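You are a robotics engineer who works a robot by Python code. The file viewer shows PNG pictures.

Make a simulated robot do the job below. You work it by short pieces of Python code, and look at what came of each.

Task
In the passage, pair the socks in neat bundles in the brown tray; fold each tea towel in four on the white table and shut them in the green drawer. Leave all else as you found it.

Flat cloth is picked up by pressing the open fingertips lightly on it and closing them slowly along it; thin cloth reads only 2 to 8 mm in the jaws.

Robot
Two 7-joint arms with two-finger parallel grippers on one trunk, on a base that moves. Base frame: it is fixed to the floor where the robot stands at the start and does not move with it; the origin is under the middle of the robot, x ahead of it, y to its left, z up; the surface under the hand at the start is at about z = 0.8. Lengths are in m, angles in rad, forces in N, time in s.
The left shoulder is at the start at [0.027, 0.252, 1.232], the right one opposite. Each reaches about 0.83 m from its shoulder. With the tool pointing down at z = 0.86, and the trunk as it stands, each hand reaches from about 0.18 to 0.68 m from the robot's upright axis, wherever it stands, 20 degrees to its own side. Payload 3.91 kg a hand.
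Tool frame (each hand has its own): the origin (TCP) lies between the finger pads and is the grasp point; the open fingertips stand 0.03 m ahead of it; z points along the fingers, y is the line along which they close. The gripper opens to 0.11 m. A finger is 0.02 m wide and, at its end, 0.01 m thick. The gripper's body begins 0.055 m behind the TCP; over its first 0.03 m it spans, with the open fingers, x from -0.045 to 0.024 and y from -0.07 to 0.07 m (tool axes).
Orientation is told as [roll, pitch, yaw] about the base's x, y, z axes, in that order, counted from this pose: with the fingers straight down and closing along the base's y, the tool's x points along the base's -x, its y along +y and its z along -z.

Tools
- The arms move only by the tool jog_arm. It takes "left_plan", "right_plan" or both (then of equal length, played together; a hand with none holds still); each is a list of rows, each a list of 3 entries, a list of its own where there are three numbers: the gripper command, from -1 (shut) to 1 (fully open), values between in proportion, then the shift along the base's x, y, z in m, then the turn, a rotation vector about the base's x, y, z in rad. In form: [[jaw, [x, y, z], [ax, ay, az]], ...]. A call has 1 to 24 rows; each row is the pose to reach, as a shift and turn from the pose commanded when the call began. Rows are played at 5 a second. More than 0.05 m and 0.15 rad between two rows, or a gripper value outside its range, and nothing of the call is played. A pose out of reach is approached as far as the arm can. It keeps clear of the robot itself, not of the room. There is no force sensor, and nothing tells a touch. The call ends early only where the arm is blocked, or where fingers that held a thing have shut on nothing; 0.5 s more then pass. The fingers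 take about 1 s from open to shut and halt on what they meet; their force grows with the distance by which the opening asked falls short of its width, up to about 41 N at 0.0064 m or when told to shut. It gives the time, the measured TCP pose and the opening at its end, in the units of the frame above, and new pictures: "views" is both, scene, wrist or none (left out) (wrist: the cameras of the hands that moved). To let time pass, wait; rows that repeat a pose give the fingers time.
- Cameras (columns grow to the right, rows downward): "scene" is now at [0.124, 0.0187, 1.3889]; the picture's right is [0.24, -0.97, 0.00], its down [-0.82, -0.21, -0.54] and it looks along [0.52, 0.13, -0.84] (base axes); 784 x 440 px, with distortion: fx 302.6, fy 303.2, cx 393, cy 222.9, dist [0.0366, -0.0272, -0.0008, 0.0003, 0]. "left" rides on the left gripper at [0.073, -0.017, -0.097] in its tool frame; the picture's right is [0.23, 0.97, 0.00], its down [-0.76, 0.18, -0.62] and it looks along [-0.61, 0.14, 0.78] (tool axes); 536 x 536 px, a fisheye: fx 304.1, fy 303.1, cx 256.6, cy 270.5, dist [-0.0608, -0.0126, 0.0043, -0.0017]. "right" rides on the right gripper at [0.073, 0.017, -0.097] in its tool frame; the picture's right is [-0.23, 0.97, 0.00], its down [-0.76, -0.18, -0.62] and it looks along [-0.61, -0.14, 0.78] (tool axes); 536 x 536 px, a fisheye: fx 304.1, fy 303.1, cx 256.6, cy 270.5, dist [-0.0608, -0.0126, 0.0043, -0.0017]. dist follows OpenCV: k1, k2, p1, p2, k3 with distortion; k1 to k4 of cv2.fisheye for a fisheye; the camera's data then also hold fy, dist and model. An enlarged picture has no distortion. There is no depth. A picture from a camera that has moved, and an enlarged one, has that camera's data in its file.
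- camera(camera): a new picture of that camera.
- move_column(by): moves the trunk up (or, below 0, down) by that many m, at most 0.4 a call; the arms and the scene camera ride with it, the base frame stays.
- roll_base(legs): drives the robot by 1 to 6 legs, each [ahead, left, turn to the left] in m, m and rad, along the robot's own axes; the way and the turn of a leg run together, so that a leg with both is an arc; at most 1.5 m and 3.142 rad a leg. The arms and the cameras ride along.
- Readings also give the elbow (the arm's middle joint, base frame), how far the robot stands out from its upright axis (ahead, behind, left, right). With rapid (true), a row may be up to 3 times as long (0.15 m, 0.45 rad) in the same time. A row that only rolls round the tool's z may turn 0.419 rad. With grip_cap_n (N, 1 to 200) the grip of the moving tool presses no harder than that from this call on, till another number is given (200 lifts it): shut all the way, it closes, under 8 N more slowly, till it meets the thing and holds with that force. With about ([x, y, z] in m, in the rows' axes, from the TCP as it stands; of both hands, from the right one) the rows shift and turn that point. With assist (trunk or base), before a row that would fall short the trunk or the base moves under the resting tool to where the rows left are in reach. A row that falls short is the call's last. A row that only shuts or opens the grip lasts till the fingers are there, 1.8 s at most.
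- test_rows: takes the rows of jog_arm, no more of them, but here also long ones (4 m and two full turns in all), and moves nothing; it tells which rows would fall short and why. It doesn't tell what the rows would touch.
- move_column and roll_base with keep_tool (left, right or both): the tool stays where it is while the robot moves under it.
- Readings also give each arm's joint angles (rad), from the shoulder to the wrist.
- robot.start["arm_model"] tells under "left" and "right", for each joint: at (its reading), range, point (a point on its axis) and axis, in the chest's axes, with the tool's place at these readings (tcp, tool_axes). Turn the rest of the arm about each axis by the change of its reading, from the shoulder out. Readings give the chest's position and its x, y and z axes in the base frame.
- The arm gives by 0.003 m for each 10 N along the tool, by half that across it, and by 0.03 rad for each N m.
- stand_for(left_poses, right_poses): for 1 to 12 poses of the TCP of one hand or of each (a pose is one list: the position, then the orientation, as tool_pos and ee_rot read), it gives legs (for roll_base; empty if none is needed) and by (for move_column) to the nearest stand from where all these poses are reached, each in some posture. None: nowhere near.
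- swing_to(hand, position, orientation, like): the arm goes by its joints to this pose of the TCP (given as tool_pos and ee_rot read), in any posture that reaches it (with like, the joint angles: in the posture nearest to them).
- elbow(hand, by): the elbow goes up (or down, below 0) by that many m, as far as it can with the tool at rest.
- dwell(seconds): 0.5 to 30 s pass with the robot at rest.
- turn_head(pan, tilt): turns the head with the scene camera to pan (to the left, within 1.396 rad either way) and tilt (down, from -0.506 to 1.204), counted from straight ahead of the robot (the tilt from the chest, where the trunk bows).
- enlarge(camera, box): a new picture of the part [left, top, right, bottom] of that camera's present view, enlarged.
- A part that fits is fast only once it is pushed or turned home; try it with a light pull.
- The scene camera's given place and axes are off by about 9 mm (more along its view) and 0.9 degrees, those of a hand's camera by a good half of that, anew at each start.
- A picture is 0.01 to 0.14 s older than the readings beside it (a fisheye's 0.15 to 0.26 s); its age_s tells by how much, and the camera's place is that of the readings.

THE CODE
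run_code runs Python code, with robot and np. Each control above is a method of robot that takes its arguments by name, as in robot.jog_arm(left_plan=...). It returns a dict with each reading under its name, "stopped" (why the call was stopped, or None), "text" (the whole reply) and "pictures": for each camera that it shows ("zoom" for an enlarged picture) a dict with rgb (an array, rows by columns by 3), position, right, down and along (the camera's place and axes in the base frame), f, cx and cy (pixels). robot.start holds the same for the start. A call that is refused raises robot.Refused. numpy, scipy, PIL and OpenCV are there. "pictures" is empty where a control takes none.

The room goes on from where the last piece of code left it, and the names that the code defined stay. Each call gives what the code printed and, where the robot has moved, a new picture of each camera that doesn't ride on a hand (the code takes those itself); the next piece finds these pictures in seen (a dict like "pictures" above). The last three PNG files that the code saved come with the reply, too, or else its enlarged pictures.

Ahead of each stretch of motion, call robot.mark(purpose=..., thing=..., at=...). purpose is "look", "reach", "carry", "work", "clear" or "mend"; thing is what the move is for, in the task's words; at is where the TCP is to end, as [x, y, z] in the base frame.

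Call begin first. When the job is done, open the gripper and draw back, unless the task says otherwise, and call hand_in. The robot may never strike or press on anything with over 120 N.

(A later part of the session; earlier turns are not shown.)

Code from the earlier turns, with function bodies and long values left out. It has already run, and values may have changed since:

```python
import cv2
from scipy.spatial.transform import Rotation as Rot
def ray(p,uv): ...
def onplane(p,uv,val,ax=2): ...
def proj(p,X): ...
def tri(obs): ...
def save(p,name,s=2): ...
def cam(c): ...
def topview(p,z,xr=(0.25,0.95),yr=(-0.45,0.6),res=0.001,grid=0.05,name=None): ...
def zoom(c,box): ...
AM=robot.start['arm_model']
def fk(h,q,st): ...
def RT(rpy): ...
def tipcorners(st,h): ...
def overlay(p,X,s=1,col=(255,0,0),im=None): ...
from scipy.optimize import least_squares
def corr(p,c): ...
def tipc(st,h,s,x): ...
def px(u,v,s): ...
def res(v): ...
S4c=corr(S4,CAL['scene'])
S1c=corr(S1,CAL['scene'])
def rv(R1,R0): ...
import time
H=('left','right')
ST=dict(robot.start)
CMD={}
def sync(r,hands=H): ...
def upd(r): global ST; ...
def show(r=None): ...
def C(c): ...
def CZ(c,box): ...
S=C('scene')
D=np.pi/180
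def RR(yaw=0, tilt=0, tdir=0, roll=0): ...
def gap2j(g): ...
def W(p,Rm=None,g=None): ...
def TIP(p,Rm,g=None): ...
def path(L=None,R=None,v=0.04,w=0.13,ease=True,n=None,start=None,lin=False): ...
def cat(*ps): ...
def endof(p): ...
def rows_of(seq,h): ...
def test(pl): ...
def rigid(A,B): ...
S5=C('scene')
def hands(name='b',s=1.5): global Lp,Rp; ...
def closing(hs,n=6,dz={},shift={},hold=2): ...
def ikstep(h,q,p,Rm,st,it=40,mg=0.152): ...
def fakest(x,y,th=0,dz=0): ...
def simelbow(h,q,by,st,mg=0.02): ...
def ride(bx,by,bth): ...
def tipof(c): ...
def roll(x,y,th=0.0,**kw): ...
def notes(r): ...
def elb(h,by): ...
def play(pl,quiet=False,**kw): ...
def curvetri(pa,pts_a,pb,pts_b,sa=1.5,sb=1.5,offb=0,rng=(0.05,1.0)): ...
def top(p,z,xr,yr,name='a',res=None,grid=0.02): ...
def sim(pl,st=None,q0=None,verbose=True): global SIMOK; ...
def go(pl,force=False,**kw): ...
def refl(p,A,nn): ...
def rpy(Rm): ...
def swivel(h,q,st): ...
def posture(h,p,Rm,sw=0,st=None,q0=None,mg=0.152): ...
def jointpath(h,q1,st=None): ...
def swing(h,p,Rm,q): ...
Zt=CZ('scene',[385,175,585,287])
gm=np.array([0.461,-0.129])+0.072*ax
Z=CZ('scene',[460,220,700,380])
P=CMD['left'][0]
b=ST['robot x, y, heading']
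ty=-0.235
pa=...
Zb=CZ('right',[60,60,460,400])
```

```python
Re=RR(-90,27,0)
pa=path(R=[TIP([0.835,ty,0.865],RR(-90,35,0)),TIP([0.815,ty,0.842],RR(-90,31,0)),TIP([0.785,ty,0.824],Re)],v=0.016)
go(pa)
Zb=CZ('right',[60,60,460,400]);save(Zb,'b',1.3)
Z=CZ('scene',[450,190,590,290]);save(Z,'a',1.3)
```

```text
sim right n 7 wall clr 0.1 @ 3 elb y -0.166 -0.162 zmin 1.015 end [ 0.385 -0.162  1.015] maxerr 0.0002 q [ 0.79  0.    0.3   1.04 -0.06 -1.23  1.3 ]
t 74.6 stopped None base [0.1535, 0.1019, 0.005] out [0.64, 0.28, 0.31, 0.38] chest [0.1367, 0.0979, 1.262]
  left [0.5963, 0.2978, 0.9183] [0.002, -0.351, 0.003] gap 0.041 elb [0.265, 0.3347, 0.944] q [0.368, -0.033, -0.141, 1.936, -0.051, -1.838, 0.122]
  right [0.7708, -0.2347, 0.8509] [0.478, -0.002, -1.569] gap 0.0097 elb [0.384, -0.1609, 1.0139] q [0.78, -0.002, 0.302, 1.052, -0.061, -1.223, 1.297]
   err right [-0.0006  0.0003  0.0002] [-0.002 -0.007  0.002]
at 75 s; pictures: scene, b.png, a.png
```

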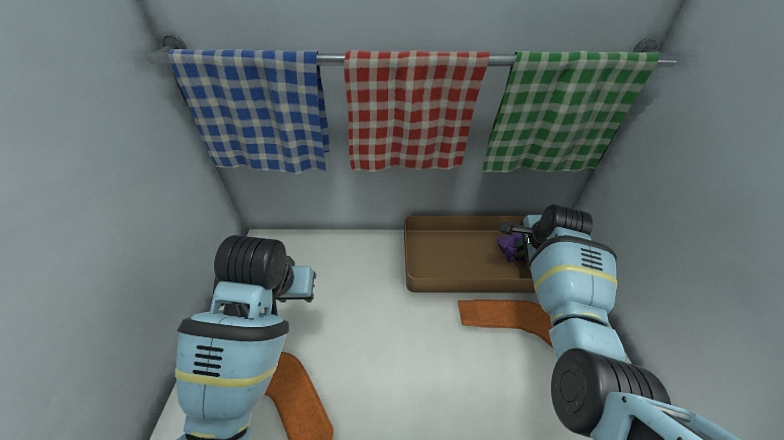

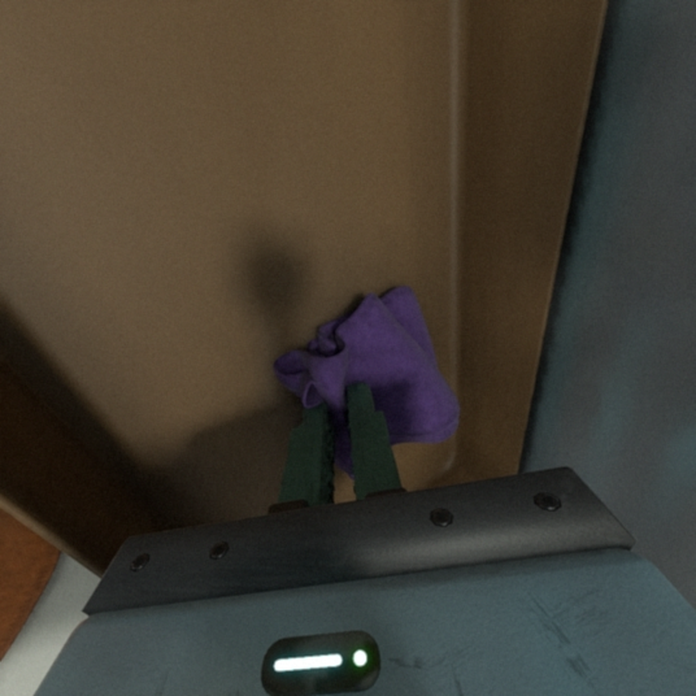

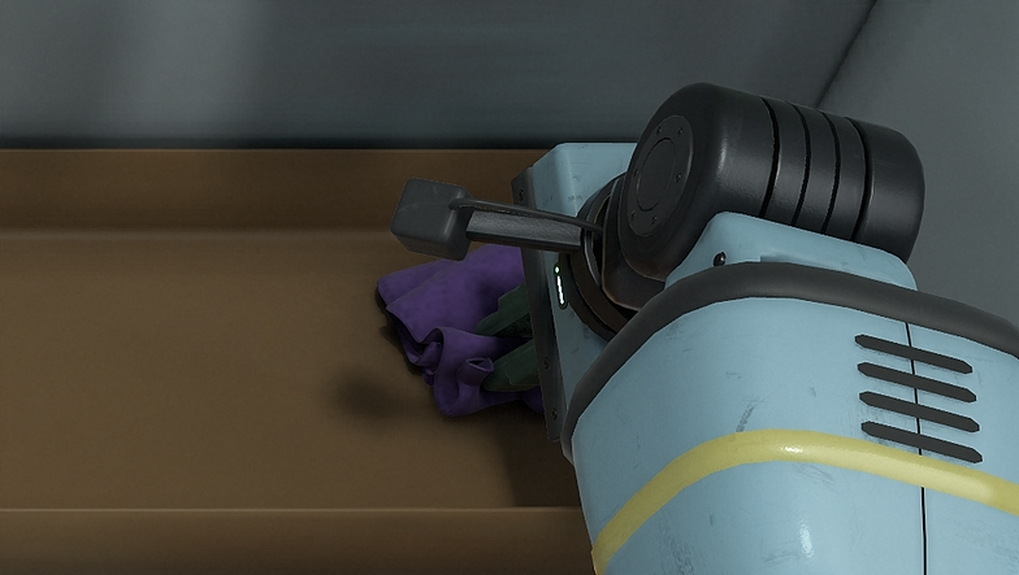

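```python
robot.mark(purpose='clear',thing='purple sock bundle',at=[0.62,-0.2,0.92])
pb=path(R=[TIP([0.783,ty,0.827],Re,0.036)],n=3,ease=False)
pc=path(R=[TIP([0.765,ty,0.865],Re,0.038),TIP([0.72,-0.22,0.895],RR(-85,25,0)),TIP([0.62,-0.14,0.89],RR(-66,20,10),0.04)],start=endof(pb))
go(cat(pb,pc))
Z=CZ('scene',[450,190,590,290]);save(Z,'a',1.3)
S6=C('scene');top(S6,0.801,(0.38,0.92),(-0.4,0.55),'b',grid=0.05)
```

```text
sim right n 10 wall clr 0.1 @ 3 elb y -0.162 -0.12 zmin 0.949 end [ 0.277 -0.12   0.949] maxerr 0.0001 q [ 0.4  -0.11  0.09  1.9  -0.05 -1.83  1.06]
t 77.4 stopped None base [0.1535, 0.1018, 0.004] out [0.5, 0.28, 0.31, 0.31] chest [0.137, 0.0978, 1.2618]
  left [0.5964, 0.2977, 0.9184] [0.002, -0.351, 0.003] gap 0.041 elb [0.265, 0.3347, 0.944] q [0.37, -0.033, -0.141, 1.937, -0.051, -1.838, 0.122]
  right [0.6089, -0.1419, 0.9189] [0.342, -0.084, -1.167] gap 0.0389 elb [0.2761, -0.123, 0.9478] q [0.396, -0.099, 0.079, 1.909, -0.037, -1.831, 1.072]
   err right [-0.001  -0.0001  0.0007] [-0.    -0.003 -0.001]
at 77 s; pictures: scene, a.png, b.png
```

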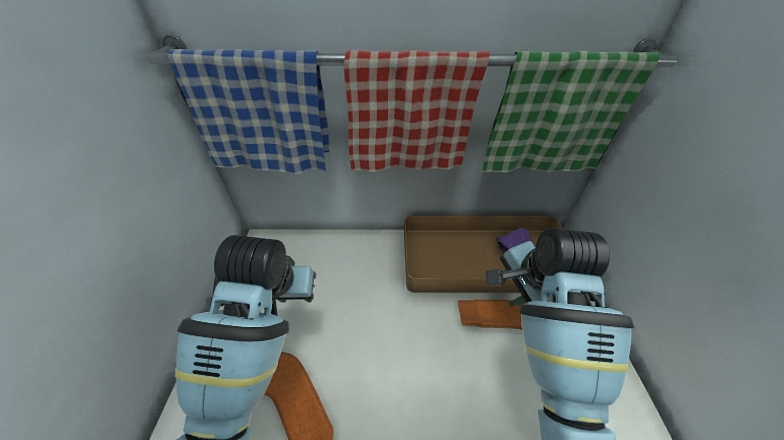

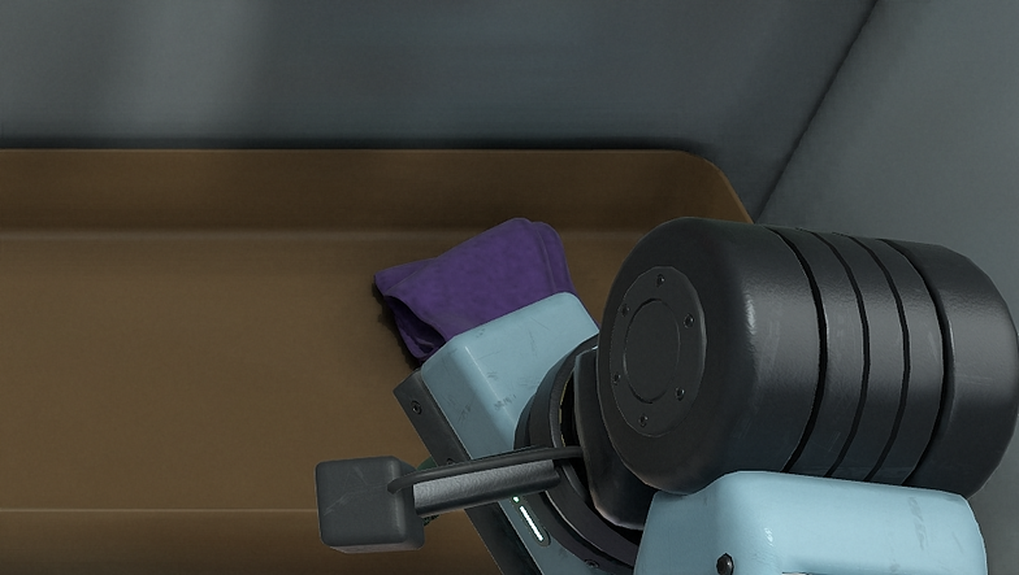

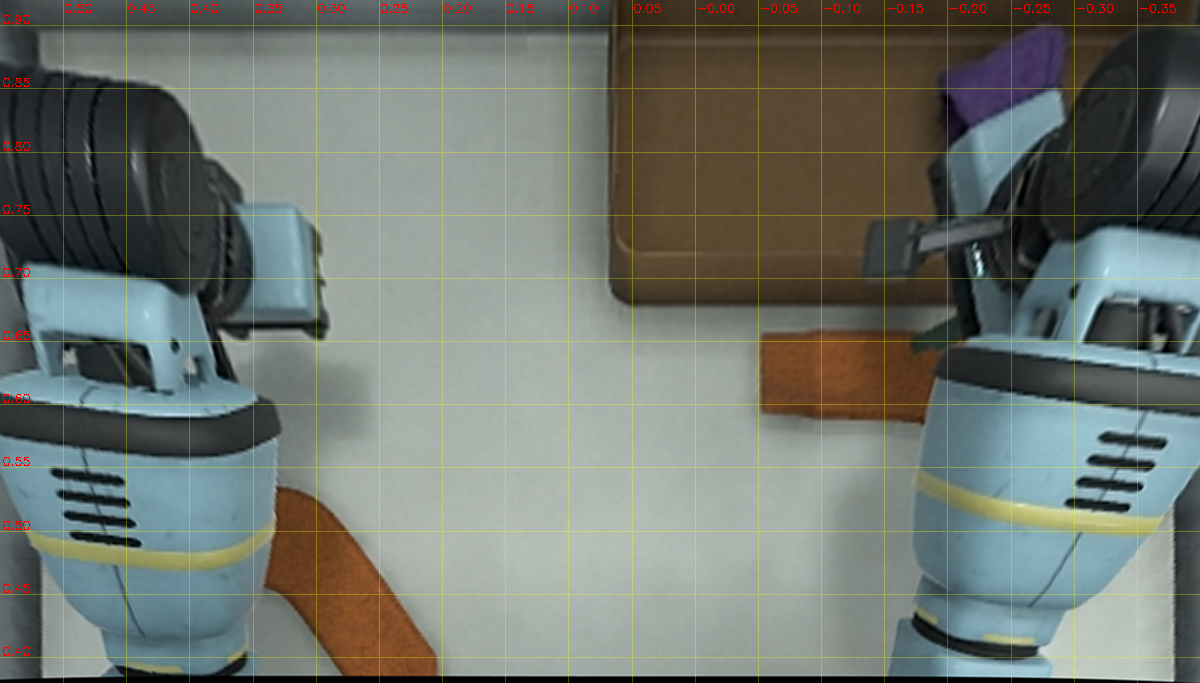

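```python
def darkline(p,rows,c0,c1):
    g=cv2.GaussianBlur(p['rgb'].astype(np.float32).mean(2),(0,0),1.0);o=[]
    for r_,a,b in zip(rows,c0,c1):
        s=g[r_-1:r_+2,a:b].mean(0);s=s-np.linspace(s[0],s[-1],len(s));o.append((a+int(np.argmin(s)),r_))
    return o
def bearing(p,X0,rows_z):
    out=[]
    for z in rows_z:
        u,v=proj(p,[*X0,z])[0]
        if 3<v<436:
            (c,r_),=darkline(p,[int(round(v))],[int(u)-14],[int(u)+15]);d=ray(p,(c,r_))[0];out.append(np.arctan2(d[1],d[0]))
    return np.array(out)
for nm,X0,zs in(('R',(0.905,-0.403),[0.9,0.93,0.96,1.0,1.38,1.42,1.5,1.6]),('L',(0.905,0.54),[0.92,0.95,1.0,1.03,1.38,1.42,1.5,1.6])):
    A=[];b=[]
    for p in(S1c,S4c,S,S6):
        bs=bearing(p,X0,zs);t=np.median(bs);print(nm,p['position'],np.round(bs/D,1),'y at x=.90,.91,.92',p['position'][1]+np.tan(t)*(np.array([.9,.91,.92])-p['position'][0]))
Z=CZ('scene',[140,170,320,290]);save(Z,'a',1.3)
```

```text
R [0.1651 0.0037 1.4463] [-28.3 -28.4 -28.5 -28.4 -28.5 -28.5 -28.6 -28.6] y at x=.90,.91,.92 [-0.396  -0.4014 -0.4069]
R [0.1469 0.0039 1.3977] [-27.8 -27.8 -28.  -27.9] y at x=.90,.91,.92 [-0.3937 -0.3989 -0.4042]
R [0.2548 0.0659 1.3977] [-35.5 -35.6 -35.6 -35.7] y at x=.90,.91,.92 [-0.3958 -0.403  -0.4101]
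R [0.2603 0.1022 1.4272] [-38.  -37.9 -38.  -37.6] y at x=.90,.91,.92 [-0.3964 -0.4042 -0.412 ]
L [0.1651 0.0037 1.4463] [36.  35.9 36.  36.1 36.1 35.9 35.9 35.9] y at x=.90,.91,.92 [0.5366 0.5438 0.5511]
L [0.1469 0.0039 1.3977] [35.1 36.3 35.1 35.3] y at x=.90,.91,.92 [0.5351 0.5421 0.5492]
L [0.2548 0.0659 1.3977] [35.6 34.7 36.8 36.3] y at x=.90,.91,.92 [0.5343 0.5416 0.5488]
L [0.2603 0.1022 1.4272] [34.  34.  33.9 34. ] y at x=.90,.91,.92 [0.5338 0.5405 0.5473]
at 77 s; pictures: a.png
```

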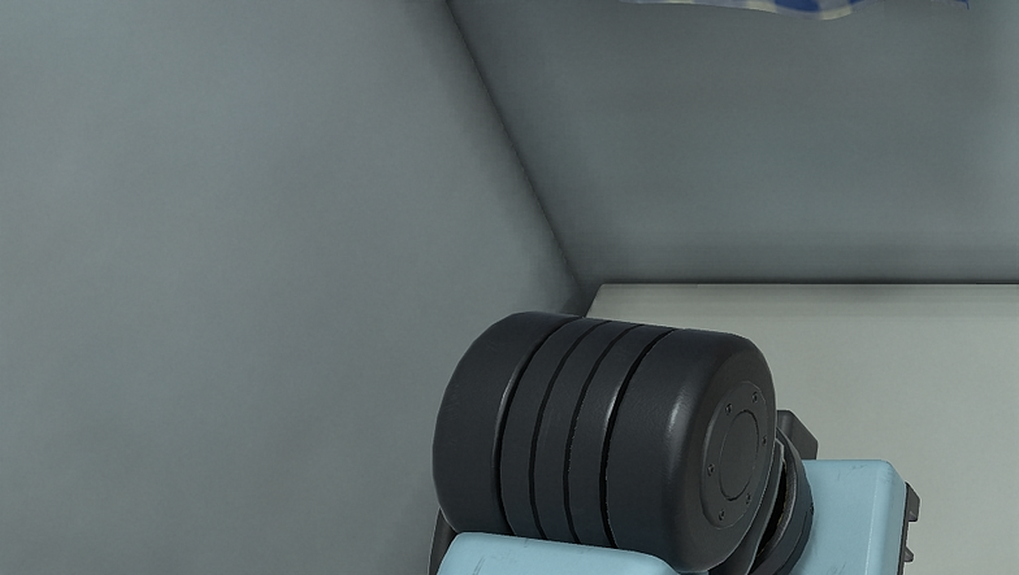

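```python
YL,YR=0.535,-0.396
def wallclr(h,q,st):
    t,Rt,pts,axs=fk(h,q,st)
    balls=[(pts[1],0.06),(pts[3],0.072),(pts[5],0.062),(pts[5]+0.33*(pts[3]-pts[5]),0.068),(t+Rt@[0.075,0,-0.1],0.03)]+[(t+Rt@[x,y,-0.075],0.005) for x in(-0.04,0.024) for y in(-0.06,0.06)]
    return min(min(YL-b[1]-r_,b[1]-r_-YR) for b,r_ in balls)
def aik(h,p,Rm,sw,st,qref=None):
    # quick IK at a given swivel
    lo,hi=np.array(AM[h]['range']).T
    q0=np.array([0.7,0.1,-0.3,1.5,0.1,-1.6,0.3]) if qref is None else np.array(qref,float)
    def rs(q):
        t,Rt,pts,_=fk(h,q,st)
        s=pts[1];a=(pts[5]-s)/np.linalg.norm(pts[5]-s);dn=np.array([0,0,-1.])+a*a[2];dn/=np.linalg.norm(dn);o=np.cross(a,dn)*(1 if h=='left' else -1)
        return np.concatenate([(t-p)*3,rv(Rt,Rm),[(np.arctan2((pts[3]-s)@o,(pts[3]-s)@dn)-sw*D)*0.3]])
    s=least_squares(rs,q0,method='lm',max_nfev=200);q=s.x
    return q,np.linalg.norm(s.fun),min((q-lo).min(),(hi-q).min())
def best(h,p,Rm,st,sws=(0,15,30,45,60),qref=None):
    o=[]
    for sw in sws:
        q,e,m=aik(h,p,Rm,sw,st,qref);qref=q if e<1e-3 else qref
        if e>1e-3: break
        body=q[1]+np.interp(q[0],[0.5,1.2],[0.12,0.28])
        o.append((min(wallclr(h,q,st)/0.025,m/0.15,body/0.1,(q[3]-0.55)/0.25),sw,q))
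    return max(o,key=lambda a:round(min(a[0],1.0),2)-a[1]*1e-4) if o else (-9,0,None)
ofl=np.array([0.499,0.458]);ofr=np.array([0.378,0.229])
OL=[(0.5283,0.4929),(0.4705,0.491),(0.337,0.225),(0.358,0.196)]
Rl=RR(0,4,60);Rr=RR(-58,5,122)
t0=time.time()
for bx,by,bt in[(0.0,0.14,12),(0.0,0.17,10),(-0.02,0.17,8),(0.02,0.17,14),(0.04,0.17,18),(0.0,0.19,6),(0.03,0.14,20),(-0.03,0.19,4)]:
    s2=fakest(bx,by,bt*D);a=best('left',TIP([*ofl,0.80],Rl)[0],Rl,s2);b=best('right',TIP([*ofr,0.80],Rr)[0],Rr,s2)
    print(bx,by,bt,round(a[0],2),a[1],a[2],'|',round(b[0],2),b[1],b[2])
print(time.time()-t0)
top(S5,0.801,(0.43,0.70),(-0.38,-0.02),'a');top(S4c,0.801,(0.31,0.56),(0.17,0.52),'b')
```

```text
0.0 0.14 12 0.74 0 [ 0.8099 -0.0613 -0.075   0.9741 -0.0558 -1.6205 -0.1171] | 1.96 30 [ 0.6894  0.0381 -0.9136  1.4392  0.543  -1.7131  2.151 ]
0.0 0.17 10 0.74 0 [ 0.7634 -0.0711 -0.0956  1.0533 -0.0583 -1.6574 -0.0622] | 1.83 30 [ 0.6618  0.0769 -0.8957  1.4974  0.544  -1.7333  2.1077]
-0.02 0.17 8 0.74 0 [ 0.8111 -0.0555 -0.0678  0.9728 -0.0583 -1.6233 -0.0567] | 1.98 30 [ 0.7112  0.0296 -0.8897  1.3885  0.5485 -1.7059  2.0432]
0.02 0.17 14 0.7 0 [ 0.7479 -0.107  -0.1477  1.0721 -0.0581 -1.6649 -0.0693] | 1.09 15 [ 0.4672  0.0165 -0.6843  1.6279  0.321  -1.8441  2.0061]
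0.04 0.17 18 0.33 0 [ 0.7304 -0.1402 -0.1991  1.0917 -0.0578 -1.6725 -0.0788] | 1.49 30 [ 0.5323  0.208  -0.8705  1.7449  0.5262 -1.783   2.2726]
0.0 0.19 6 0.74 0 [ 0.6976 -0.049  -0.076   1.1676 -0.0602 -1.7067 -0.024 ] | 1.82 30 [ 0.6685  0.0633 -0.9085  1.485   0.5467 -1.7341  2.0507]
0.03 0.14 20 0.74 15 [ 0.8515 -0.0334 -0.402   0.9402  0.1799 -1.5972 -0.0094] | 1.08 15 [ 0.4468  0.0329 -0.6793  1.6626  0.3164 -1.8455  2.1076]
-0.03 0.19 4 0.74 0 [ 0.7795 -0.0348 -0.0456  1.03   -0.0598 -1.6501 -0.0188] | 1.76 30 [ 0.7366  0.0014 -0.8914  1.3307  0.5521 -1.694   1.9642]
0.7992897033691406
at 77 s; pictures: a.png, b.png
```

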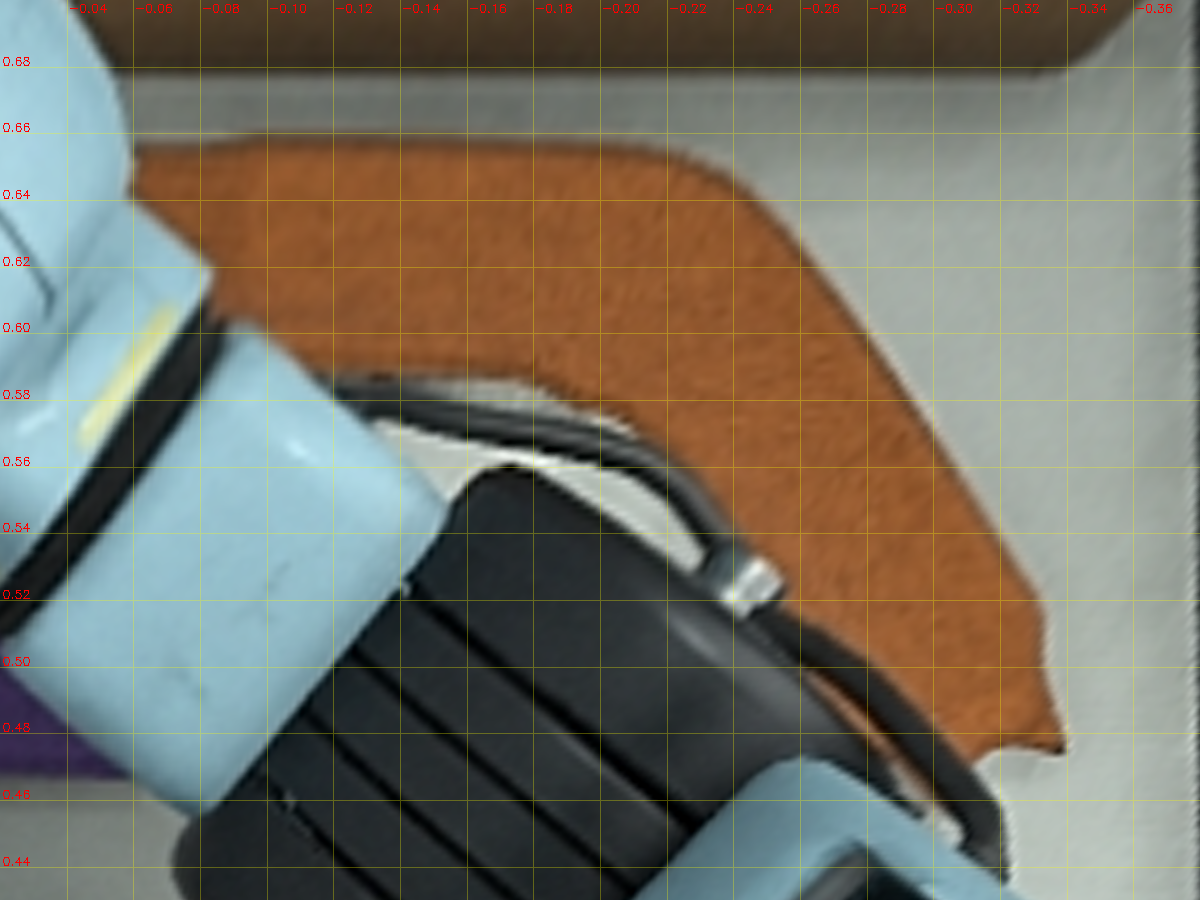

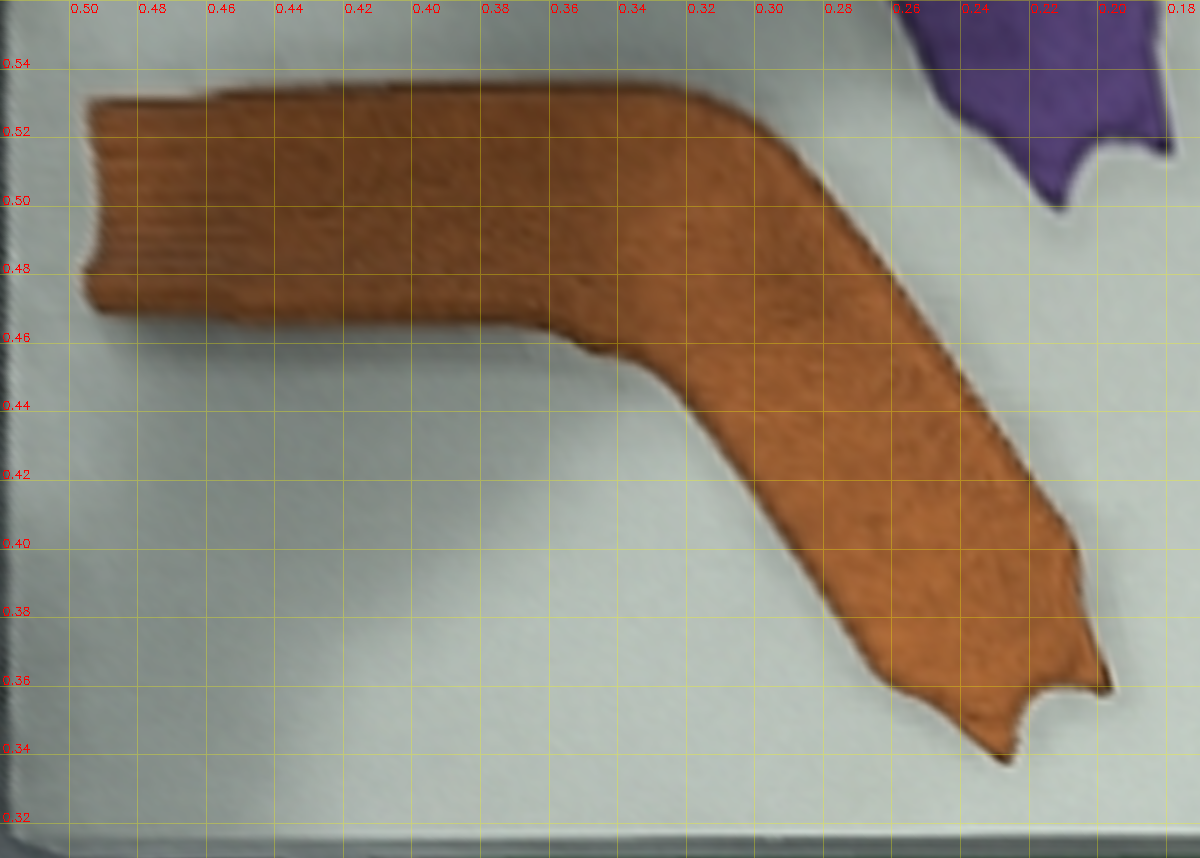

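```python
def sim(pl,st=None,q0=None,verbose=True):
    global SIMOK
    st=st or ST;res={};SIMOK=True
    for h,seq in pl.items():
        q=np.array(st[h+'_joint angles'] if q0 is None else q0[h]);E=[];er=[];Q=[];clr=[]
        for p,Rm,j in seq:
            q,e=ikstep(h,q,p,Rm,st);E.append(fk(h,q,st)[2][3]);er.append(e);Q.append(q);clr.append(wallclr(h,q,st))
        E=np.array(E);res[h]=q;Q=np.array(Q)
        if min(clr)<0.008 or max(er)>0.003: SIMOK=False
        if verbose: print(' sim',h,'n',len(seq),'wall clr',round(min(clr),3),'@',int(np.argmin(clr)),'elb y',E[:,1].min().round(3),E[:,1].max().round(3),'zmin',E[:,2].min().round(3),'maxerr',round(max(er),4),'q2min',Q[:,1].min().round(2),'q',q.round(2))
    return res
robot.mark(purpose='reach',thing='left orange sock',at=[0.499,0.458,0.83])
roll(0.0,0.15,10*D)
pa=path(L=[TIP([0.47,0.45,0.865],RR(4,10,20),0.034),TIP([*ofl,0.835],Rl,0.034)],R=[TIP([0.42,0.14,0.865],RR(-57,10,60),0.034),TIP([*ofr,0.835],Rr,0.034)])
sim(pa);test(pa)
```

```text
t 79.1 stopped None base [0.0024, 0.1465, 0.175] out [0.5, 0.28, 0.31, 0.31] chest [-0.0203, 0.143, 1.2619]
  left [0.3987, 0.4182, 0.9183] [0.002, -0.351, 0.174] gap 0.041 elb [0.0669, 0.3981, 0.9441] q [0.37, -0.033, -0.141, 1.937, -0.051, -1.838, 0.122]
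  right [0.4863, -0.0127, 0.9192] [0.34, -0.084, -0.997] gap 0.0389 elb [0.156, -0.051, 0.9489] q [0.398, -0.099, 0.08, 1.906, -0.037, -1.833, 1.072]
 sim left n 8 wall clr 0.018 @ 7 elb y 0.403 0.429 zmin 0.948 maxerr 0.0 q2min -0.03 q [ 0.8  -0.   -0.14  1.11  0.03 -1.74 -0.05]
 sim right n 8 wall clr 0.222 @ 7 elb y -0.027 0.05 zmin 0.952 maxerr 0.0002 q2min -0.38 q [ 0.43 -0.38 -0.35  1.5  -0.15 -1.92  1.59]
 test: every row is in reach
at 79 s; pictures: scene
```

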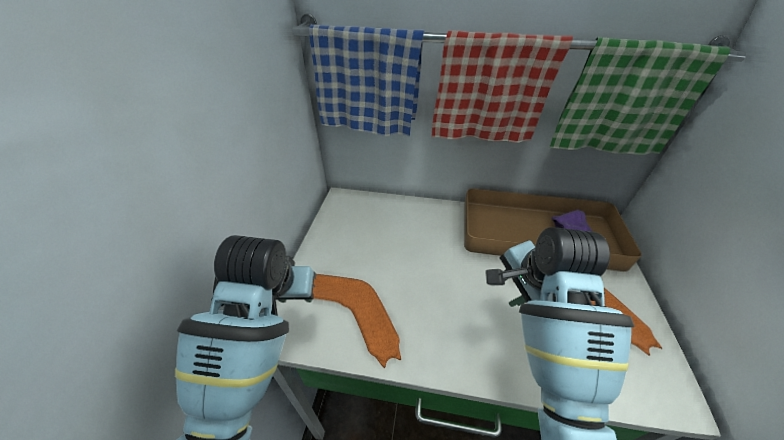

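```python
go(pa)
Lp=C('left');Rp=C('right')
top(Lp,0.802,(0.44,0.56),(0.38,0.54),'a',res=0.00022,grid=0.01);top(Rp,0.802,(0.32,0.44),(0.17,0.31),'b',res=0.0002,grid=0.01)
Z=CZ('scene',[520,185,640,255]);save(Z,'c',1.2)
```

```text
sim left n 8 wall clr 0.018 @ 7 elb y 0.403 0.429 zmin 0.948 maxerr 0.0 q2min -0.03 q [ 0.8  -0.   -0.14  1.11  0.03 -1.74 -0.05]
 sim right n 8 wall clr 0.222 @ 7 elb y -0.027 0.05 zmin 0.952 maxerr 0.0002 q2min -0.38 q [ 0.43 -0.38 -0.35  1.5  -0.15 -1.92  1.59]
t 81.8 stopped None base [0.002, 0.1466, 0.176] out [0.59, 0.28, 0.31, 0.32] chest [-0.0197, 0.1428, 1.2619]
  left [0.4989, 0.4564, 0.8644] [0.061, -0.036, 0.003] gap 0.0349 elb [0.1861, 0.4291, 1.019] q [0.805, -0.005, -0.143, 1.105, 0.028, -1.74, -0.049]
  right [0.3796, 0.2266, 0.8641] [0.0, 0.087, -1.012] gap 0.0328 elb [0.1891, -0.008, 0.9729] q [0.555, -0.148, -0.62, 1.497, 0.232, -1.904, 1.892]
   err left [ 0.0009  0.0002 -0.0005] [ 0.001 -0.001  0.004]
   err right [ 0.0002 -0.0002 -0.0008] [-0. -0.  0.]
at 82 s; pictures: scene, a.png, b.png, c.png
```

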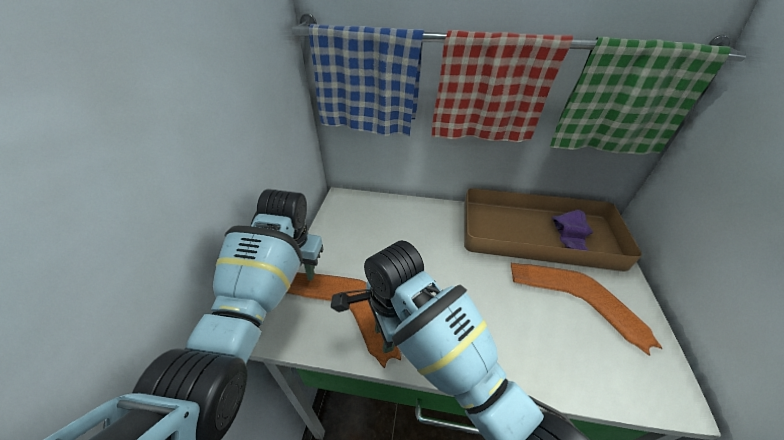

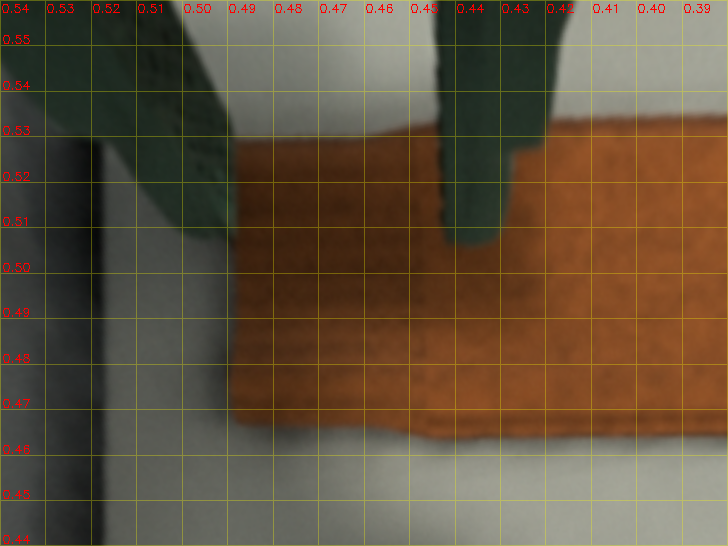

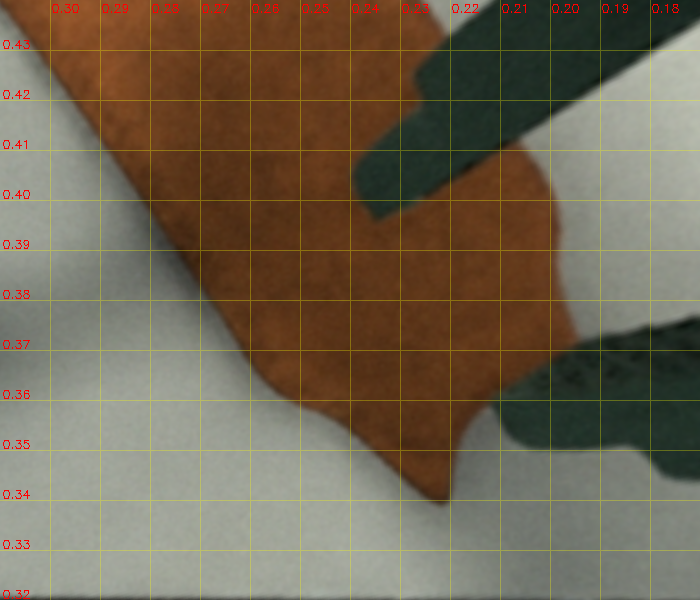

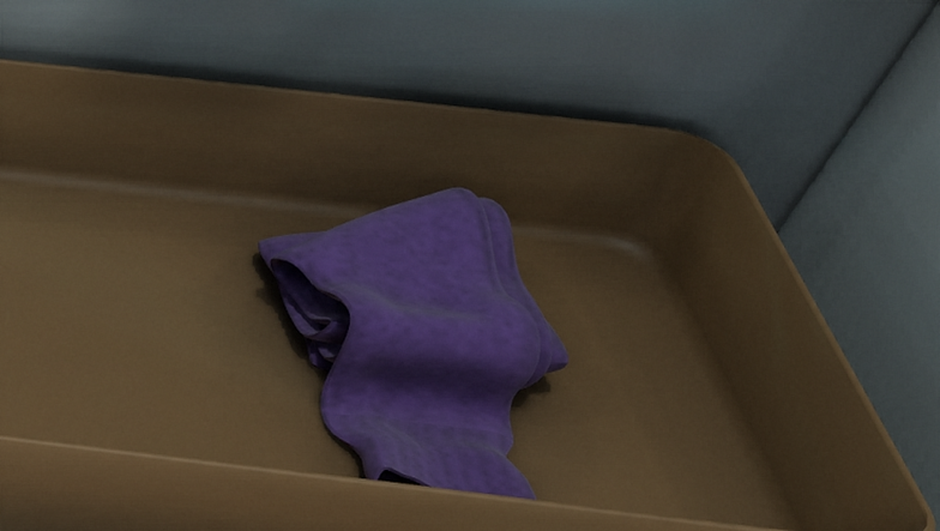

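```python
ofl=np.array([0.498,0.459]);ofr=np.array([0.380,0.228]);Rl=RR(0,3,50)
go(path(L=[TIP([*ofl,0.8015],Rl)],R=[TIP([*ofr,0.7997],Rr)],v=0.015))
hands()
```

```text
sim left n 4 wall clr 0.015 @ 3 elb y 0.429 0.429 zmin 1.016 maxerr 0.0002 q2min -0.0 q [ 0.79 -0.   -0.13  1.02  0.04 -1.65 -0.06]
 sim right n 4 wall clr 0.222 @ 0 elb y -0.033 -0.03 zmin 0.976 maxerr 0.0 q2min -0.06 q [ 0.6  -0.06 -0.75  1.42  0.37 -1.77  1.98]
t 83.1 stopped None base [0.002, 0.1466, 0.175] out [0.59, 0.28, 0.31, 0.32] chest [-0.0205, 0.1426, 1.262]
  left [0.4982, 0.4571, 0.8337] [0.037, -0.033, 0.005] gap 0.032 elb [0.185, 0.4289, 1.019] q [0.799, -0.005, -0.131, 1.011, 0.044, -1.648, -0.059]
  right [0.3818, 0.226, 0.8315] [0.003, 0.087, -1.012] gap 0.0328 elb [0.1838, -0.011, 0.9699] q [0.536, -0.143, -0.623, 1.415, 0.22, -1.805, 1.869]
   err left [ 0.0012 -0.0007  0.0022] [-0.003  0.001  0.006]
   err right [0.0004 0.0002 0.0019] [ 0.001 -0.003  0.   ]
at 83 s; pictures: scene, b.png
```

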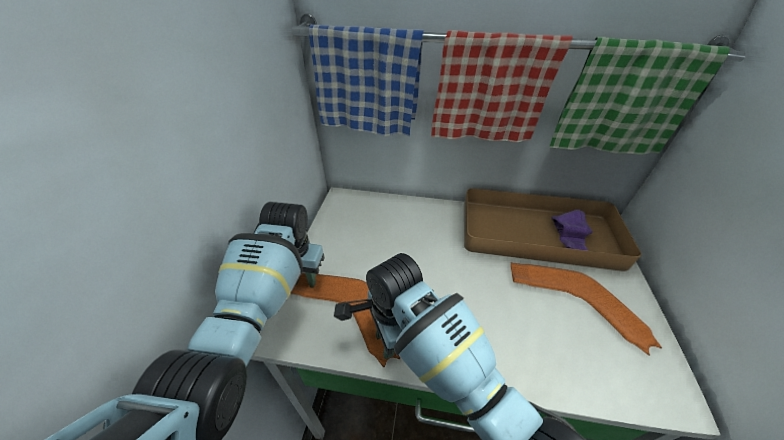

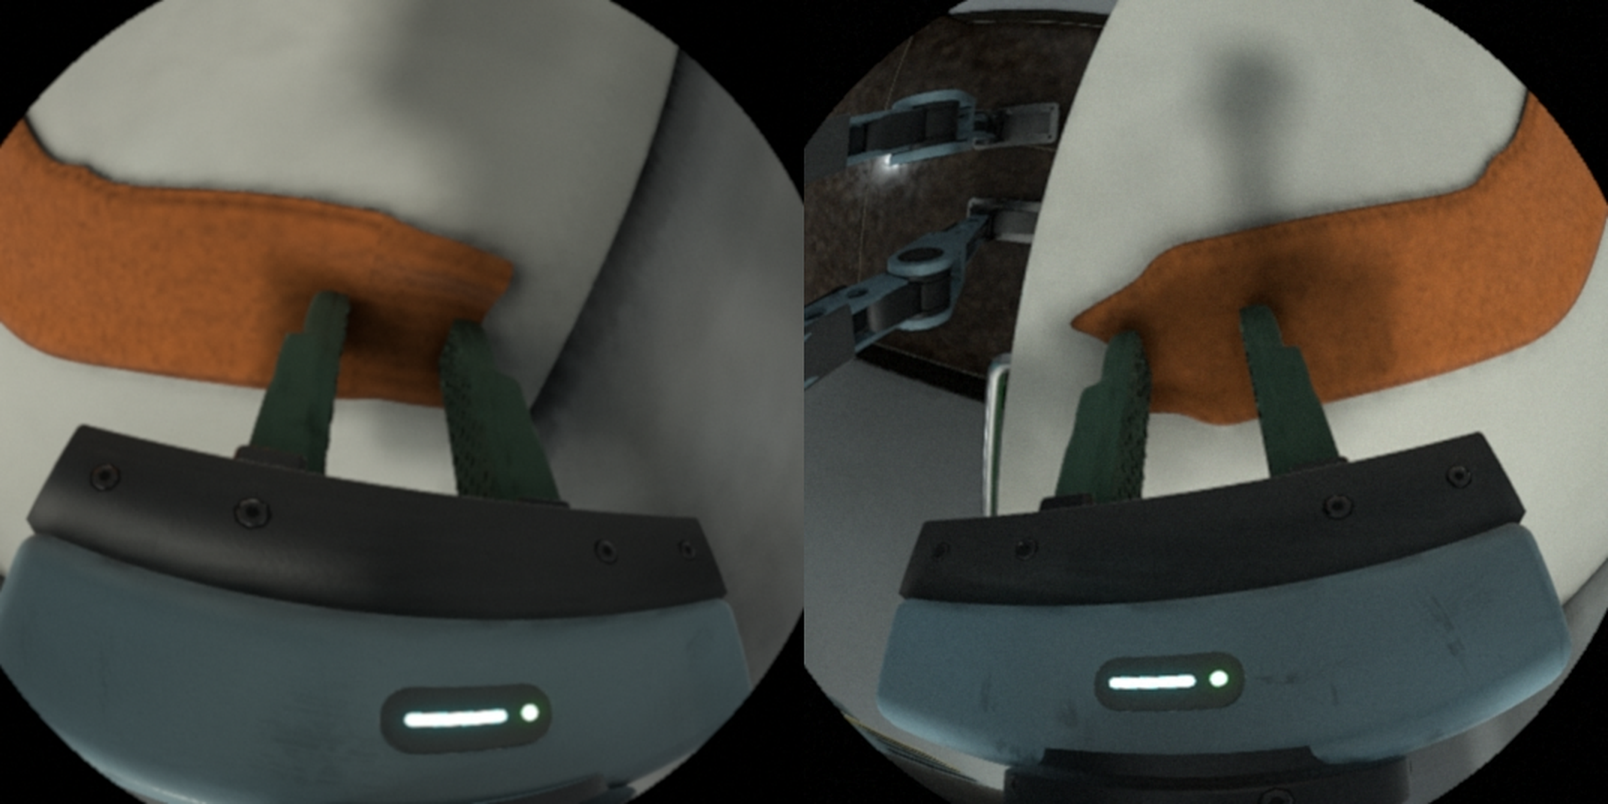

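```python
play(closing(H,n=6,shift={'left':[0,-0.0145,0],'right':[0.0126,0.0078,0]}))
al=tipof(CMD['left'])[:2];ar=tipof(CMD['right'])[:2]
Z=CZ('scene',[490,245,690,365]);top(Z,0.802,(0.43,0.70),(-0.38,-0.02),'a')
OR=[(0.655,-0.052),(0.595,-0.052),(0.456,-0.308),(0.474,-0.339)]
th,fO=rigid(OL,OR);print(th/D,fO(OL)-np.array(OR));dl,dr=fO([al,ar]);print(dl,dr)
for bx,by,bt in[(0.12,0.03,-10),(0.10,0.03,-12),(0.12,0.0,-8),(0.14,0.0,-5),(0.08,0.02,-15),(0.14,0.03,-10),(0.14,-0.03,0),(0.17,0.0,-5)]:
    s2=fakest(bx,by,bt*D);o=[]
    for z,Rl2,Rr2 in((0.805,RR(1,4,-30),RR(-57,8,0)),(0.88,RR(1,8,-30),RR(-57,20,0))):
        a=best('left',TIP([*dl,z],Rl2)[0],Rl2,s2);b=best('right',TIP([*dr,z],Rr2)[0],Rr2,s2)
        print(bx,by,bt,z,round(a[0],2),a[1],a[2].round(2),'|',round(b[0],2),b[1],b[2].round(2))
hands()
```

```text
t 84.6 stopped None base [0.002, 0.1466, 0.176] out [0.59, 0.28, 0.31, 0.32] chest [-0.0204, 0.1428, 1.2618]
  left [0.4983, 0.4443, 0.8336] [0.044, -0.033, -0.002] gap 0.0032 elb [0.1851, 0.422, 1.0171] q [0.794, -0.024, -0.145, 1.019, 0.03, -1.653, -0.044]
  right [0.3934, 0.2334, 0.8314] [0.005, 0.085, -1.01] gap 0.002 elb [0.1932, -0.0031, 0.977] q [0.574, -0.162, -0.616, 1.353, 0.22, -1.782, 1.861]
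   err left [0.0013 0.001  0.0021] [ 0.004  0.001 -0.001]
   err right [-0.0006 -0.0002  0.0018] [ 0.001 -0.005  0.002]
-2.173541592384044 [[ 0.0001  0.0018]
 [ 0.0023  0.0021]
 [-0.0022 -0.0026]
 [-0.0003 -0.0014]]
[ 0.623  -0.0974] [ 0.5098 -0.3019]
0.12 0.03 -10 0.805 0.37 45 [ 1.09 -0.21 -1.05  0.64  0.7  -1.37  0.95] | 0.91 0 [ 0.39  0.01  0.03  1.66  0.03 -1.78  0.8 ]
0.12 0.03 -10 0.88 1.7 45 [ 1.1  -0.09 -1.02  1.02  0.68 -1.56  1.07] | 0.91 0 [ 0.33  0.01  0.05  1.95  0.08 -1.82  0.8 ]
0.1 0.03 -12 0.805 -0.09 30 [ 1.08 -0.26 -0.77  0.53  0.47 -1.36  0.83] | 0.91 0 [ 0.47 -0.   -0.01  1.54  0.03 -1.75  0.81]
0.1 0.03 -12 0.88 1.64 45 [ 1.12 -0.07 -0.99  0.96  0.69 -1.54  1.04] | 0.91 0 [ 0.41  0.    0.01  1.84  0.08 -1.79  0.81]
0.12 0.0 -8 0.805 0.86 45 [ 1.05 -0.14 -1.05  0.76  0.69 -1.41  0.94] | 0.91 0 [ 0.35 -0.   -0.01  1.71  0.02 -1.8   0.87]
0.12 0.0 -8 0.88 1.05 30 [ 0.97 -0.12 -0.8   1.1   0.46 -1.66  0.93] | 0.91 0 [ 0.3   0.    0.01  2.    0.05 -1.83  0.87]
0.14 0.0 -5 0.805 1.04 60 [ 1.13 -0.14 -1.32  0.81  0.91 -1.35  1.04] | 0.91 0 [ 0.25  0.01  0.05  1.83  0.02 -1.83  0.86]
0.14 0.0 -5 0.88 1.7 45 [ 1.06 -0.08 -1.06  1.13  0.68 -1.59  1.07] | 0.91 0 [ 0.21  0.01  0.07  2.12  0.06 -1.85  0.86]
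0.08 0.02 -15 0.805 0.06 30 [ 1.07 -0.18 -0.73  0.57  0.47 -1.38  0.82] | 0.91 0 [ 0.56 -0.04 -0.09  1.39  0.02 -1.7   0.83]
0.08 0.02 -15 0.88 1.63 30 [ 1.02 -0.08 -0.72  0.98  0.46 -1.61  0.91] | 0.91 0 [ 0.49 -0.03 -0.07  1.72  0.06 -1.75  0.83]
0.14 0.03 -10 0.805 1.03 60 [ 1.13 -0.12 -1.31  0.81  0.91 -1.35  1.1 ] | 0.91 0 [ 0.33  0.01  0.04  1.73  0.03 -1.8   0.79]
0.14 0.03 -10 0.88 1.89 45 [ 1.06 -0.06 -1.04  1.13  0.68 -1.6   1.13] | 0.91 0 [ 0.28  0.01  0.07  2.02  0.09 -1.84  0.79]
0.14 -0.03 0 0.805 1.0 60 [ 1.13 -0.16 -1.33  0.8   0.92 -1.34  0.97] | 0.91 0 [ 0.18  0.    0.06  1.92  0.01 -1.84  0.94]
0.14 -0.03 0 0.88 1.51 45 [ 1.06 -0.1  -1.07  1.12  0.69 -1.59  1.  ] | 0.91 0 [ 0.14  0.    0.07  2.2   0.02 -1.86  0.94]
0.17 0.0 -5 0.805 1.17 45 [ 0.98 -0.11 -1.12  1.    0.67 -1.49  1.06] | 0.91 0 [ 0.17  0.    0.06  1.94  0.02 -1.84  0.85]
0.17 0.0 -5 0.88 1.97 45 [ 1.02 -0.04 -1.08  1.27  0.68 -1.64  1.15] | 0.91 0 [ 0.12  0.    0.09  2.21  0.06 -1.87  0.85]
at 85 s; pictures: scene, a.png, b.png
```

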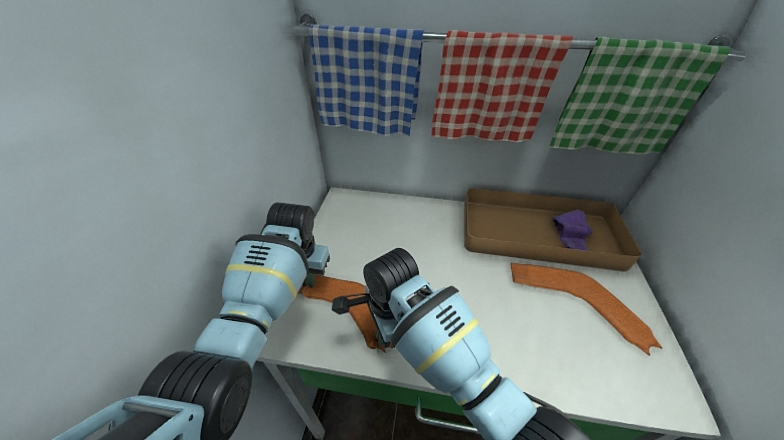

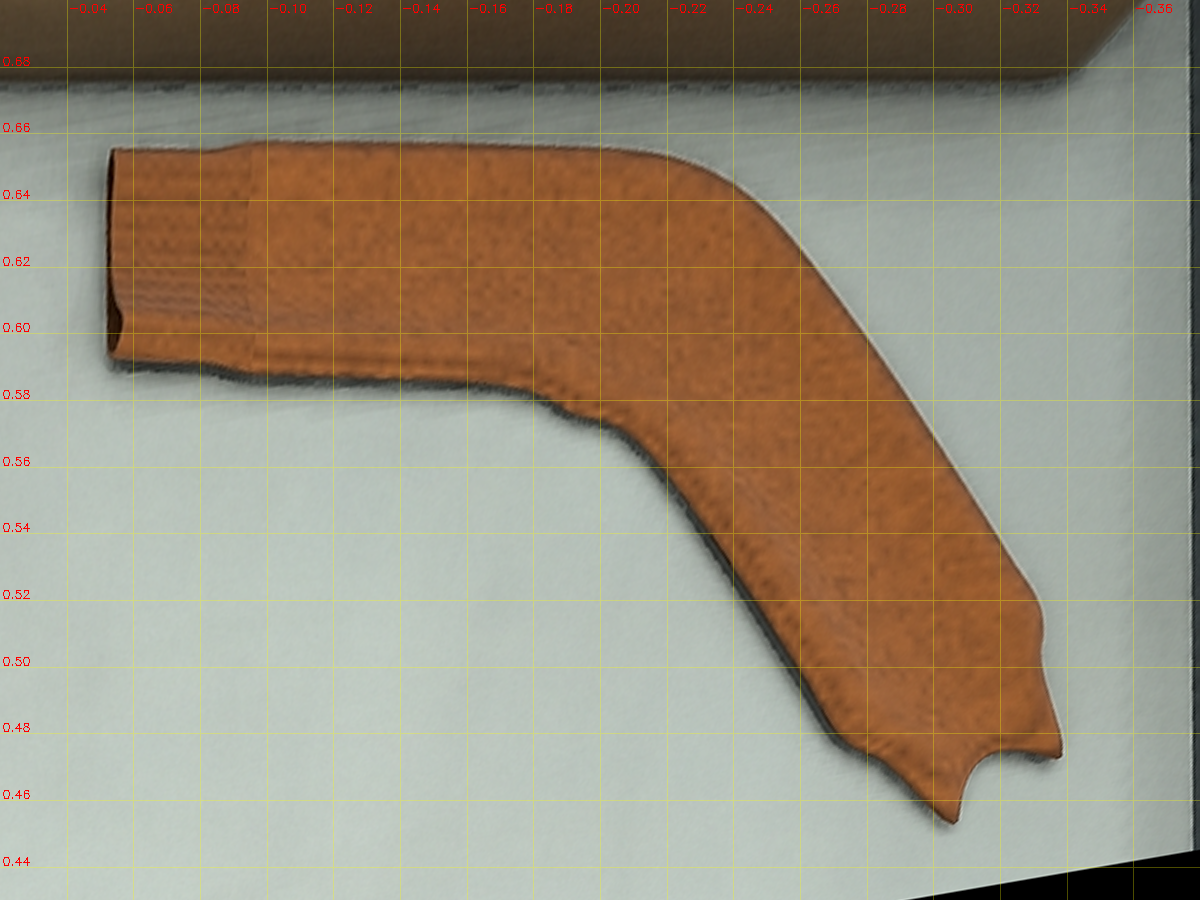

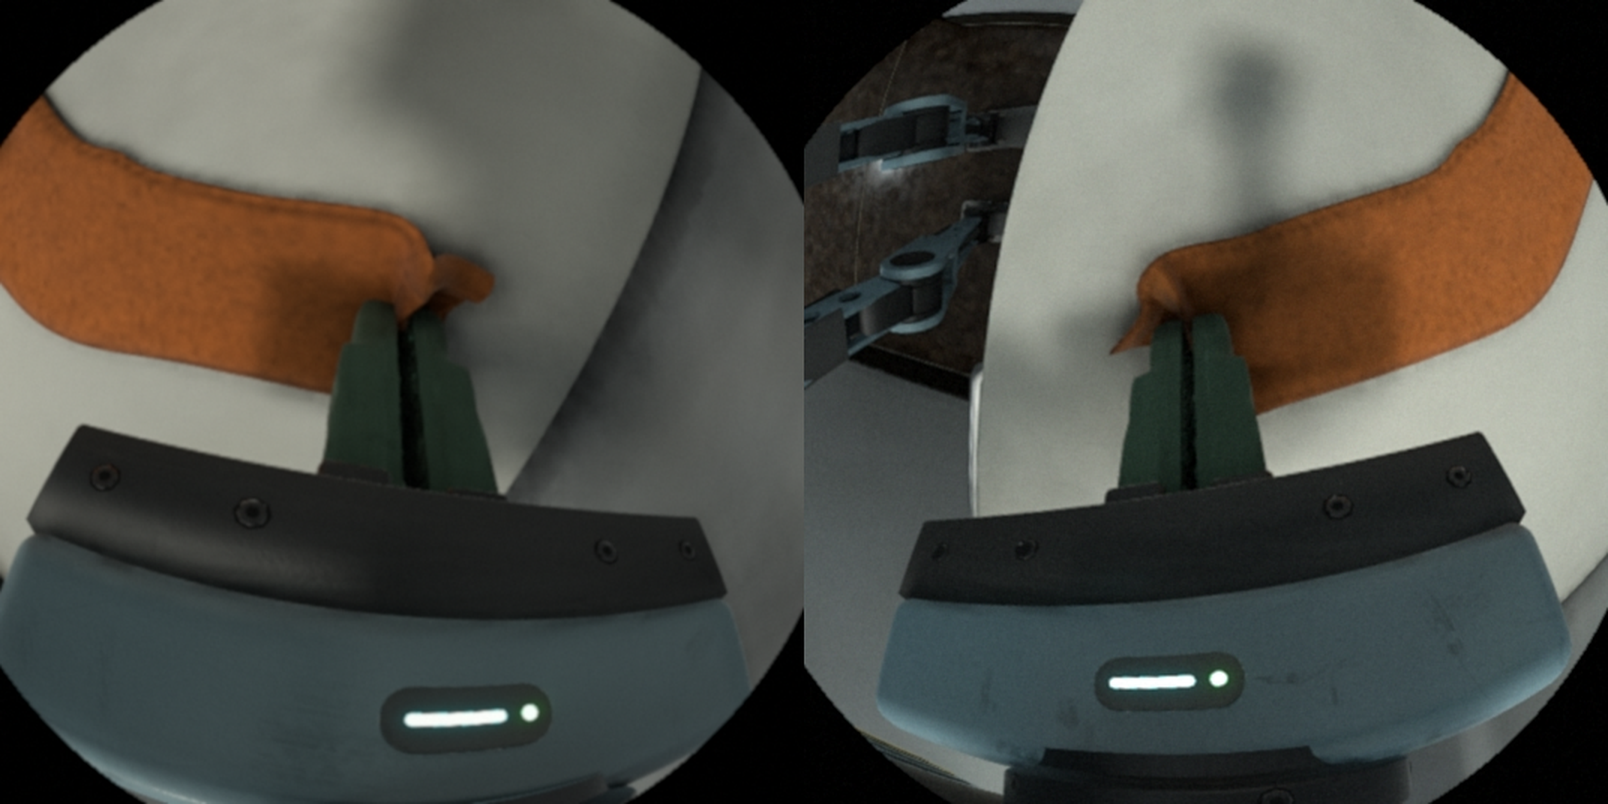

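```python
def unride(wp,bx,by,bth):
    b=np.array(ST['robot x, y, heading']);M=Rot.from_euler('z',b[2]-bth).as_matrix()
    return (M@(wp[0]-[bx,by,0])+[b[0],b[1],0],M@wp[1],wp[2])
B2=(0.165,0.0,-6*D);ho=np.array([-0.015,0.05])
hl=unride(TIP([*(dl+ho),0.89],RR(-2,8,-30)),*B2);hr=unride(TIP([*(dr+ho),0.89],RR(-60,24,0)),*B2);print(hl[0],hr[0])
robot.mark(purpose='carry',thing='left orange sock onto its mate',at=[*dl,0.835])
pa=path(L=[TIP([*(al+[0,-0.015]),0.845],RR(1,6,20)),TIP([*(al+[0,-0.07]),0.885],RR(5,12,0)),hl],R=[TIP([*(ar+[0,-0.015]),0.845],RR(-57,12,50)),TIP([*(ar+[0.01,-0.07]),0.885],RR(-53,20,30)),hr],v=0.035)
go(pa);print([swivel(h,ST[h+'_joint angles'],ST) for h in H])
hands()
```

```text
[0.4368 0.2248 0.9197] [ 0.377  -0.0075  0.9174]
 sim left n 10 wall clr 0.032 @ 0 elb y 0.291 0.421 zmin 0.994 maxerr 0.0 q2min -0.38 q [ 0.56 -0.38 -0.32  1.51 -0.2  -1.9   0.44]
 sim right n 10 wall clr 0.081 @ 9 elb y -0.243 -0.013 zmin 0.948 maxerr 0.0002 q2min -0.14 q [ 0.2   0.51 -0.43  2.3   0.33 -1.72  1.61]
t 87.3 stopped None base [0.002, 0.1467, 0.176] out [0.49, 0.28, 0.32, 0.48] chest [-0.0193, 0.143, 1.2617]
  left [0.4382, 0.2247, 0.9193] [-0.065, -0.122, 0.249] gap 0.0032 elb [0.153, 0.351, 0.9929] q [0.654, -0.185, -0.545, 1.506, 0.112, -1.913, 0.682]
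  right [0.378, -0.0077, 0.9177] [0.368, -0.199, -0.806] gap 0.002 elb [0.1209, -0.245, 0.9672] q [0.204, 0.52, -0.428, 2.297, 0.337, -1.719, 1.614]
   err left [ 0.0014 -0.0001 -0.0004] [ 0.001  0.001 -0.001]
   err right [ 0.001  -0.0002  0.0003] [ 0.004  0.004 -0.001]
[np.float64(7.589974813178065), np.float64(34.733395842546166)]
at 87 s; pictures: scene, b.png
```

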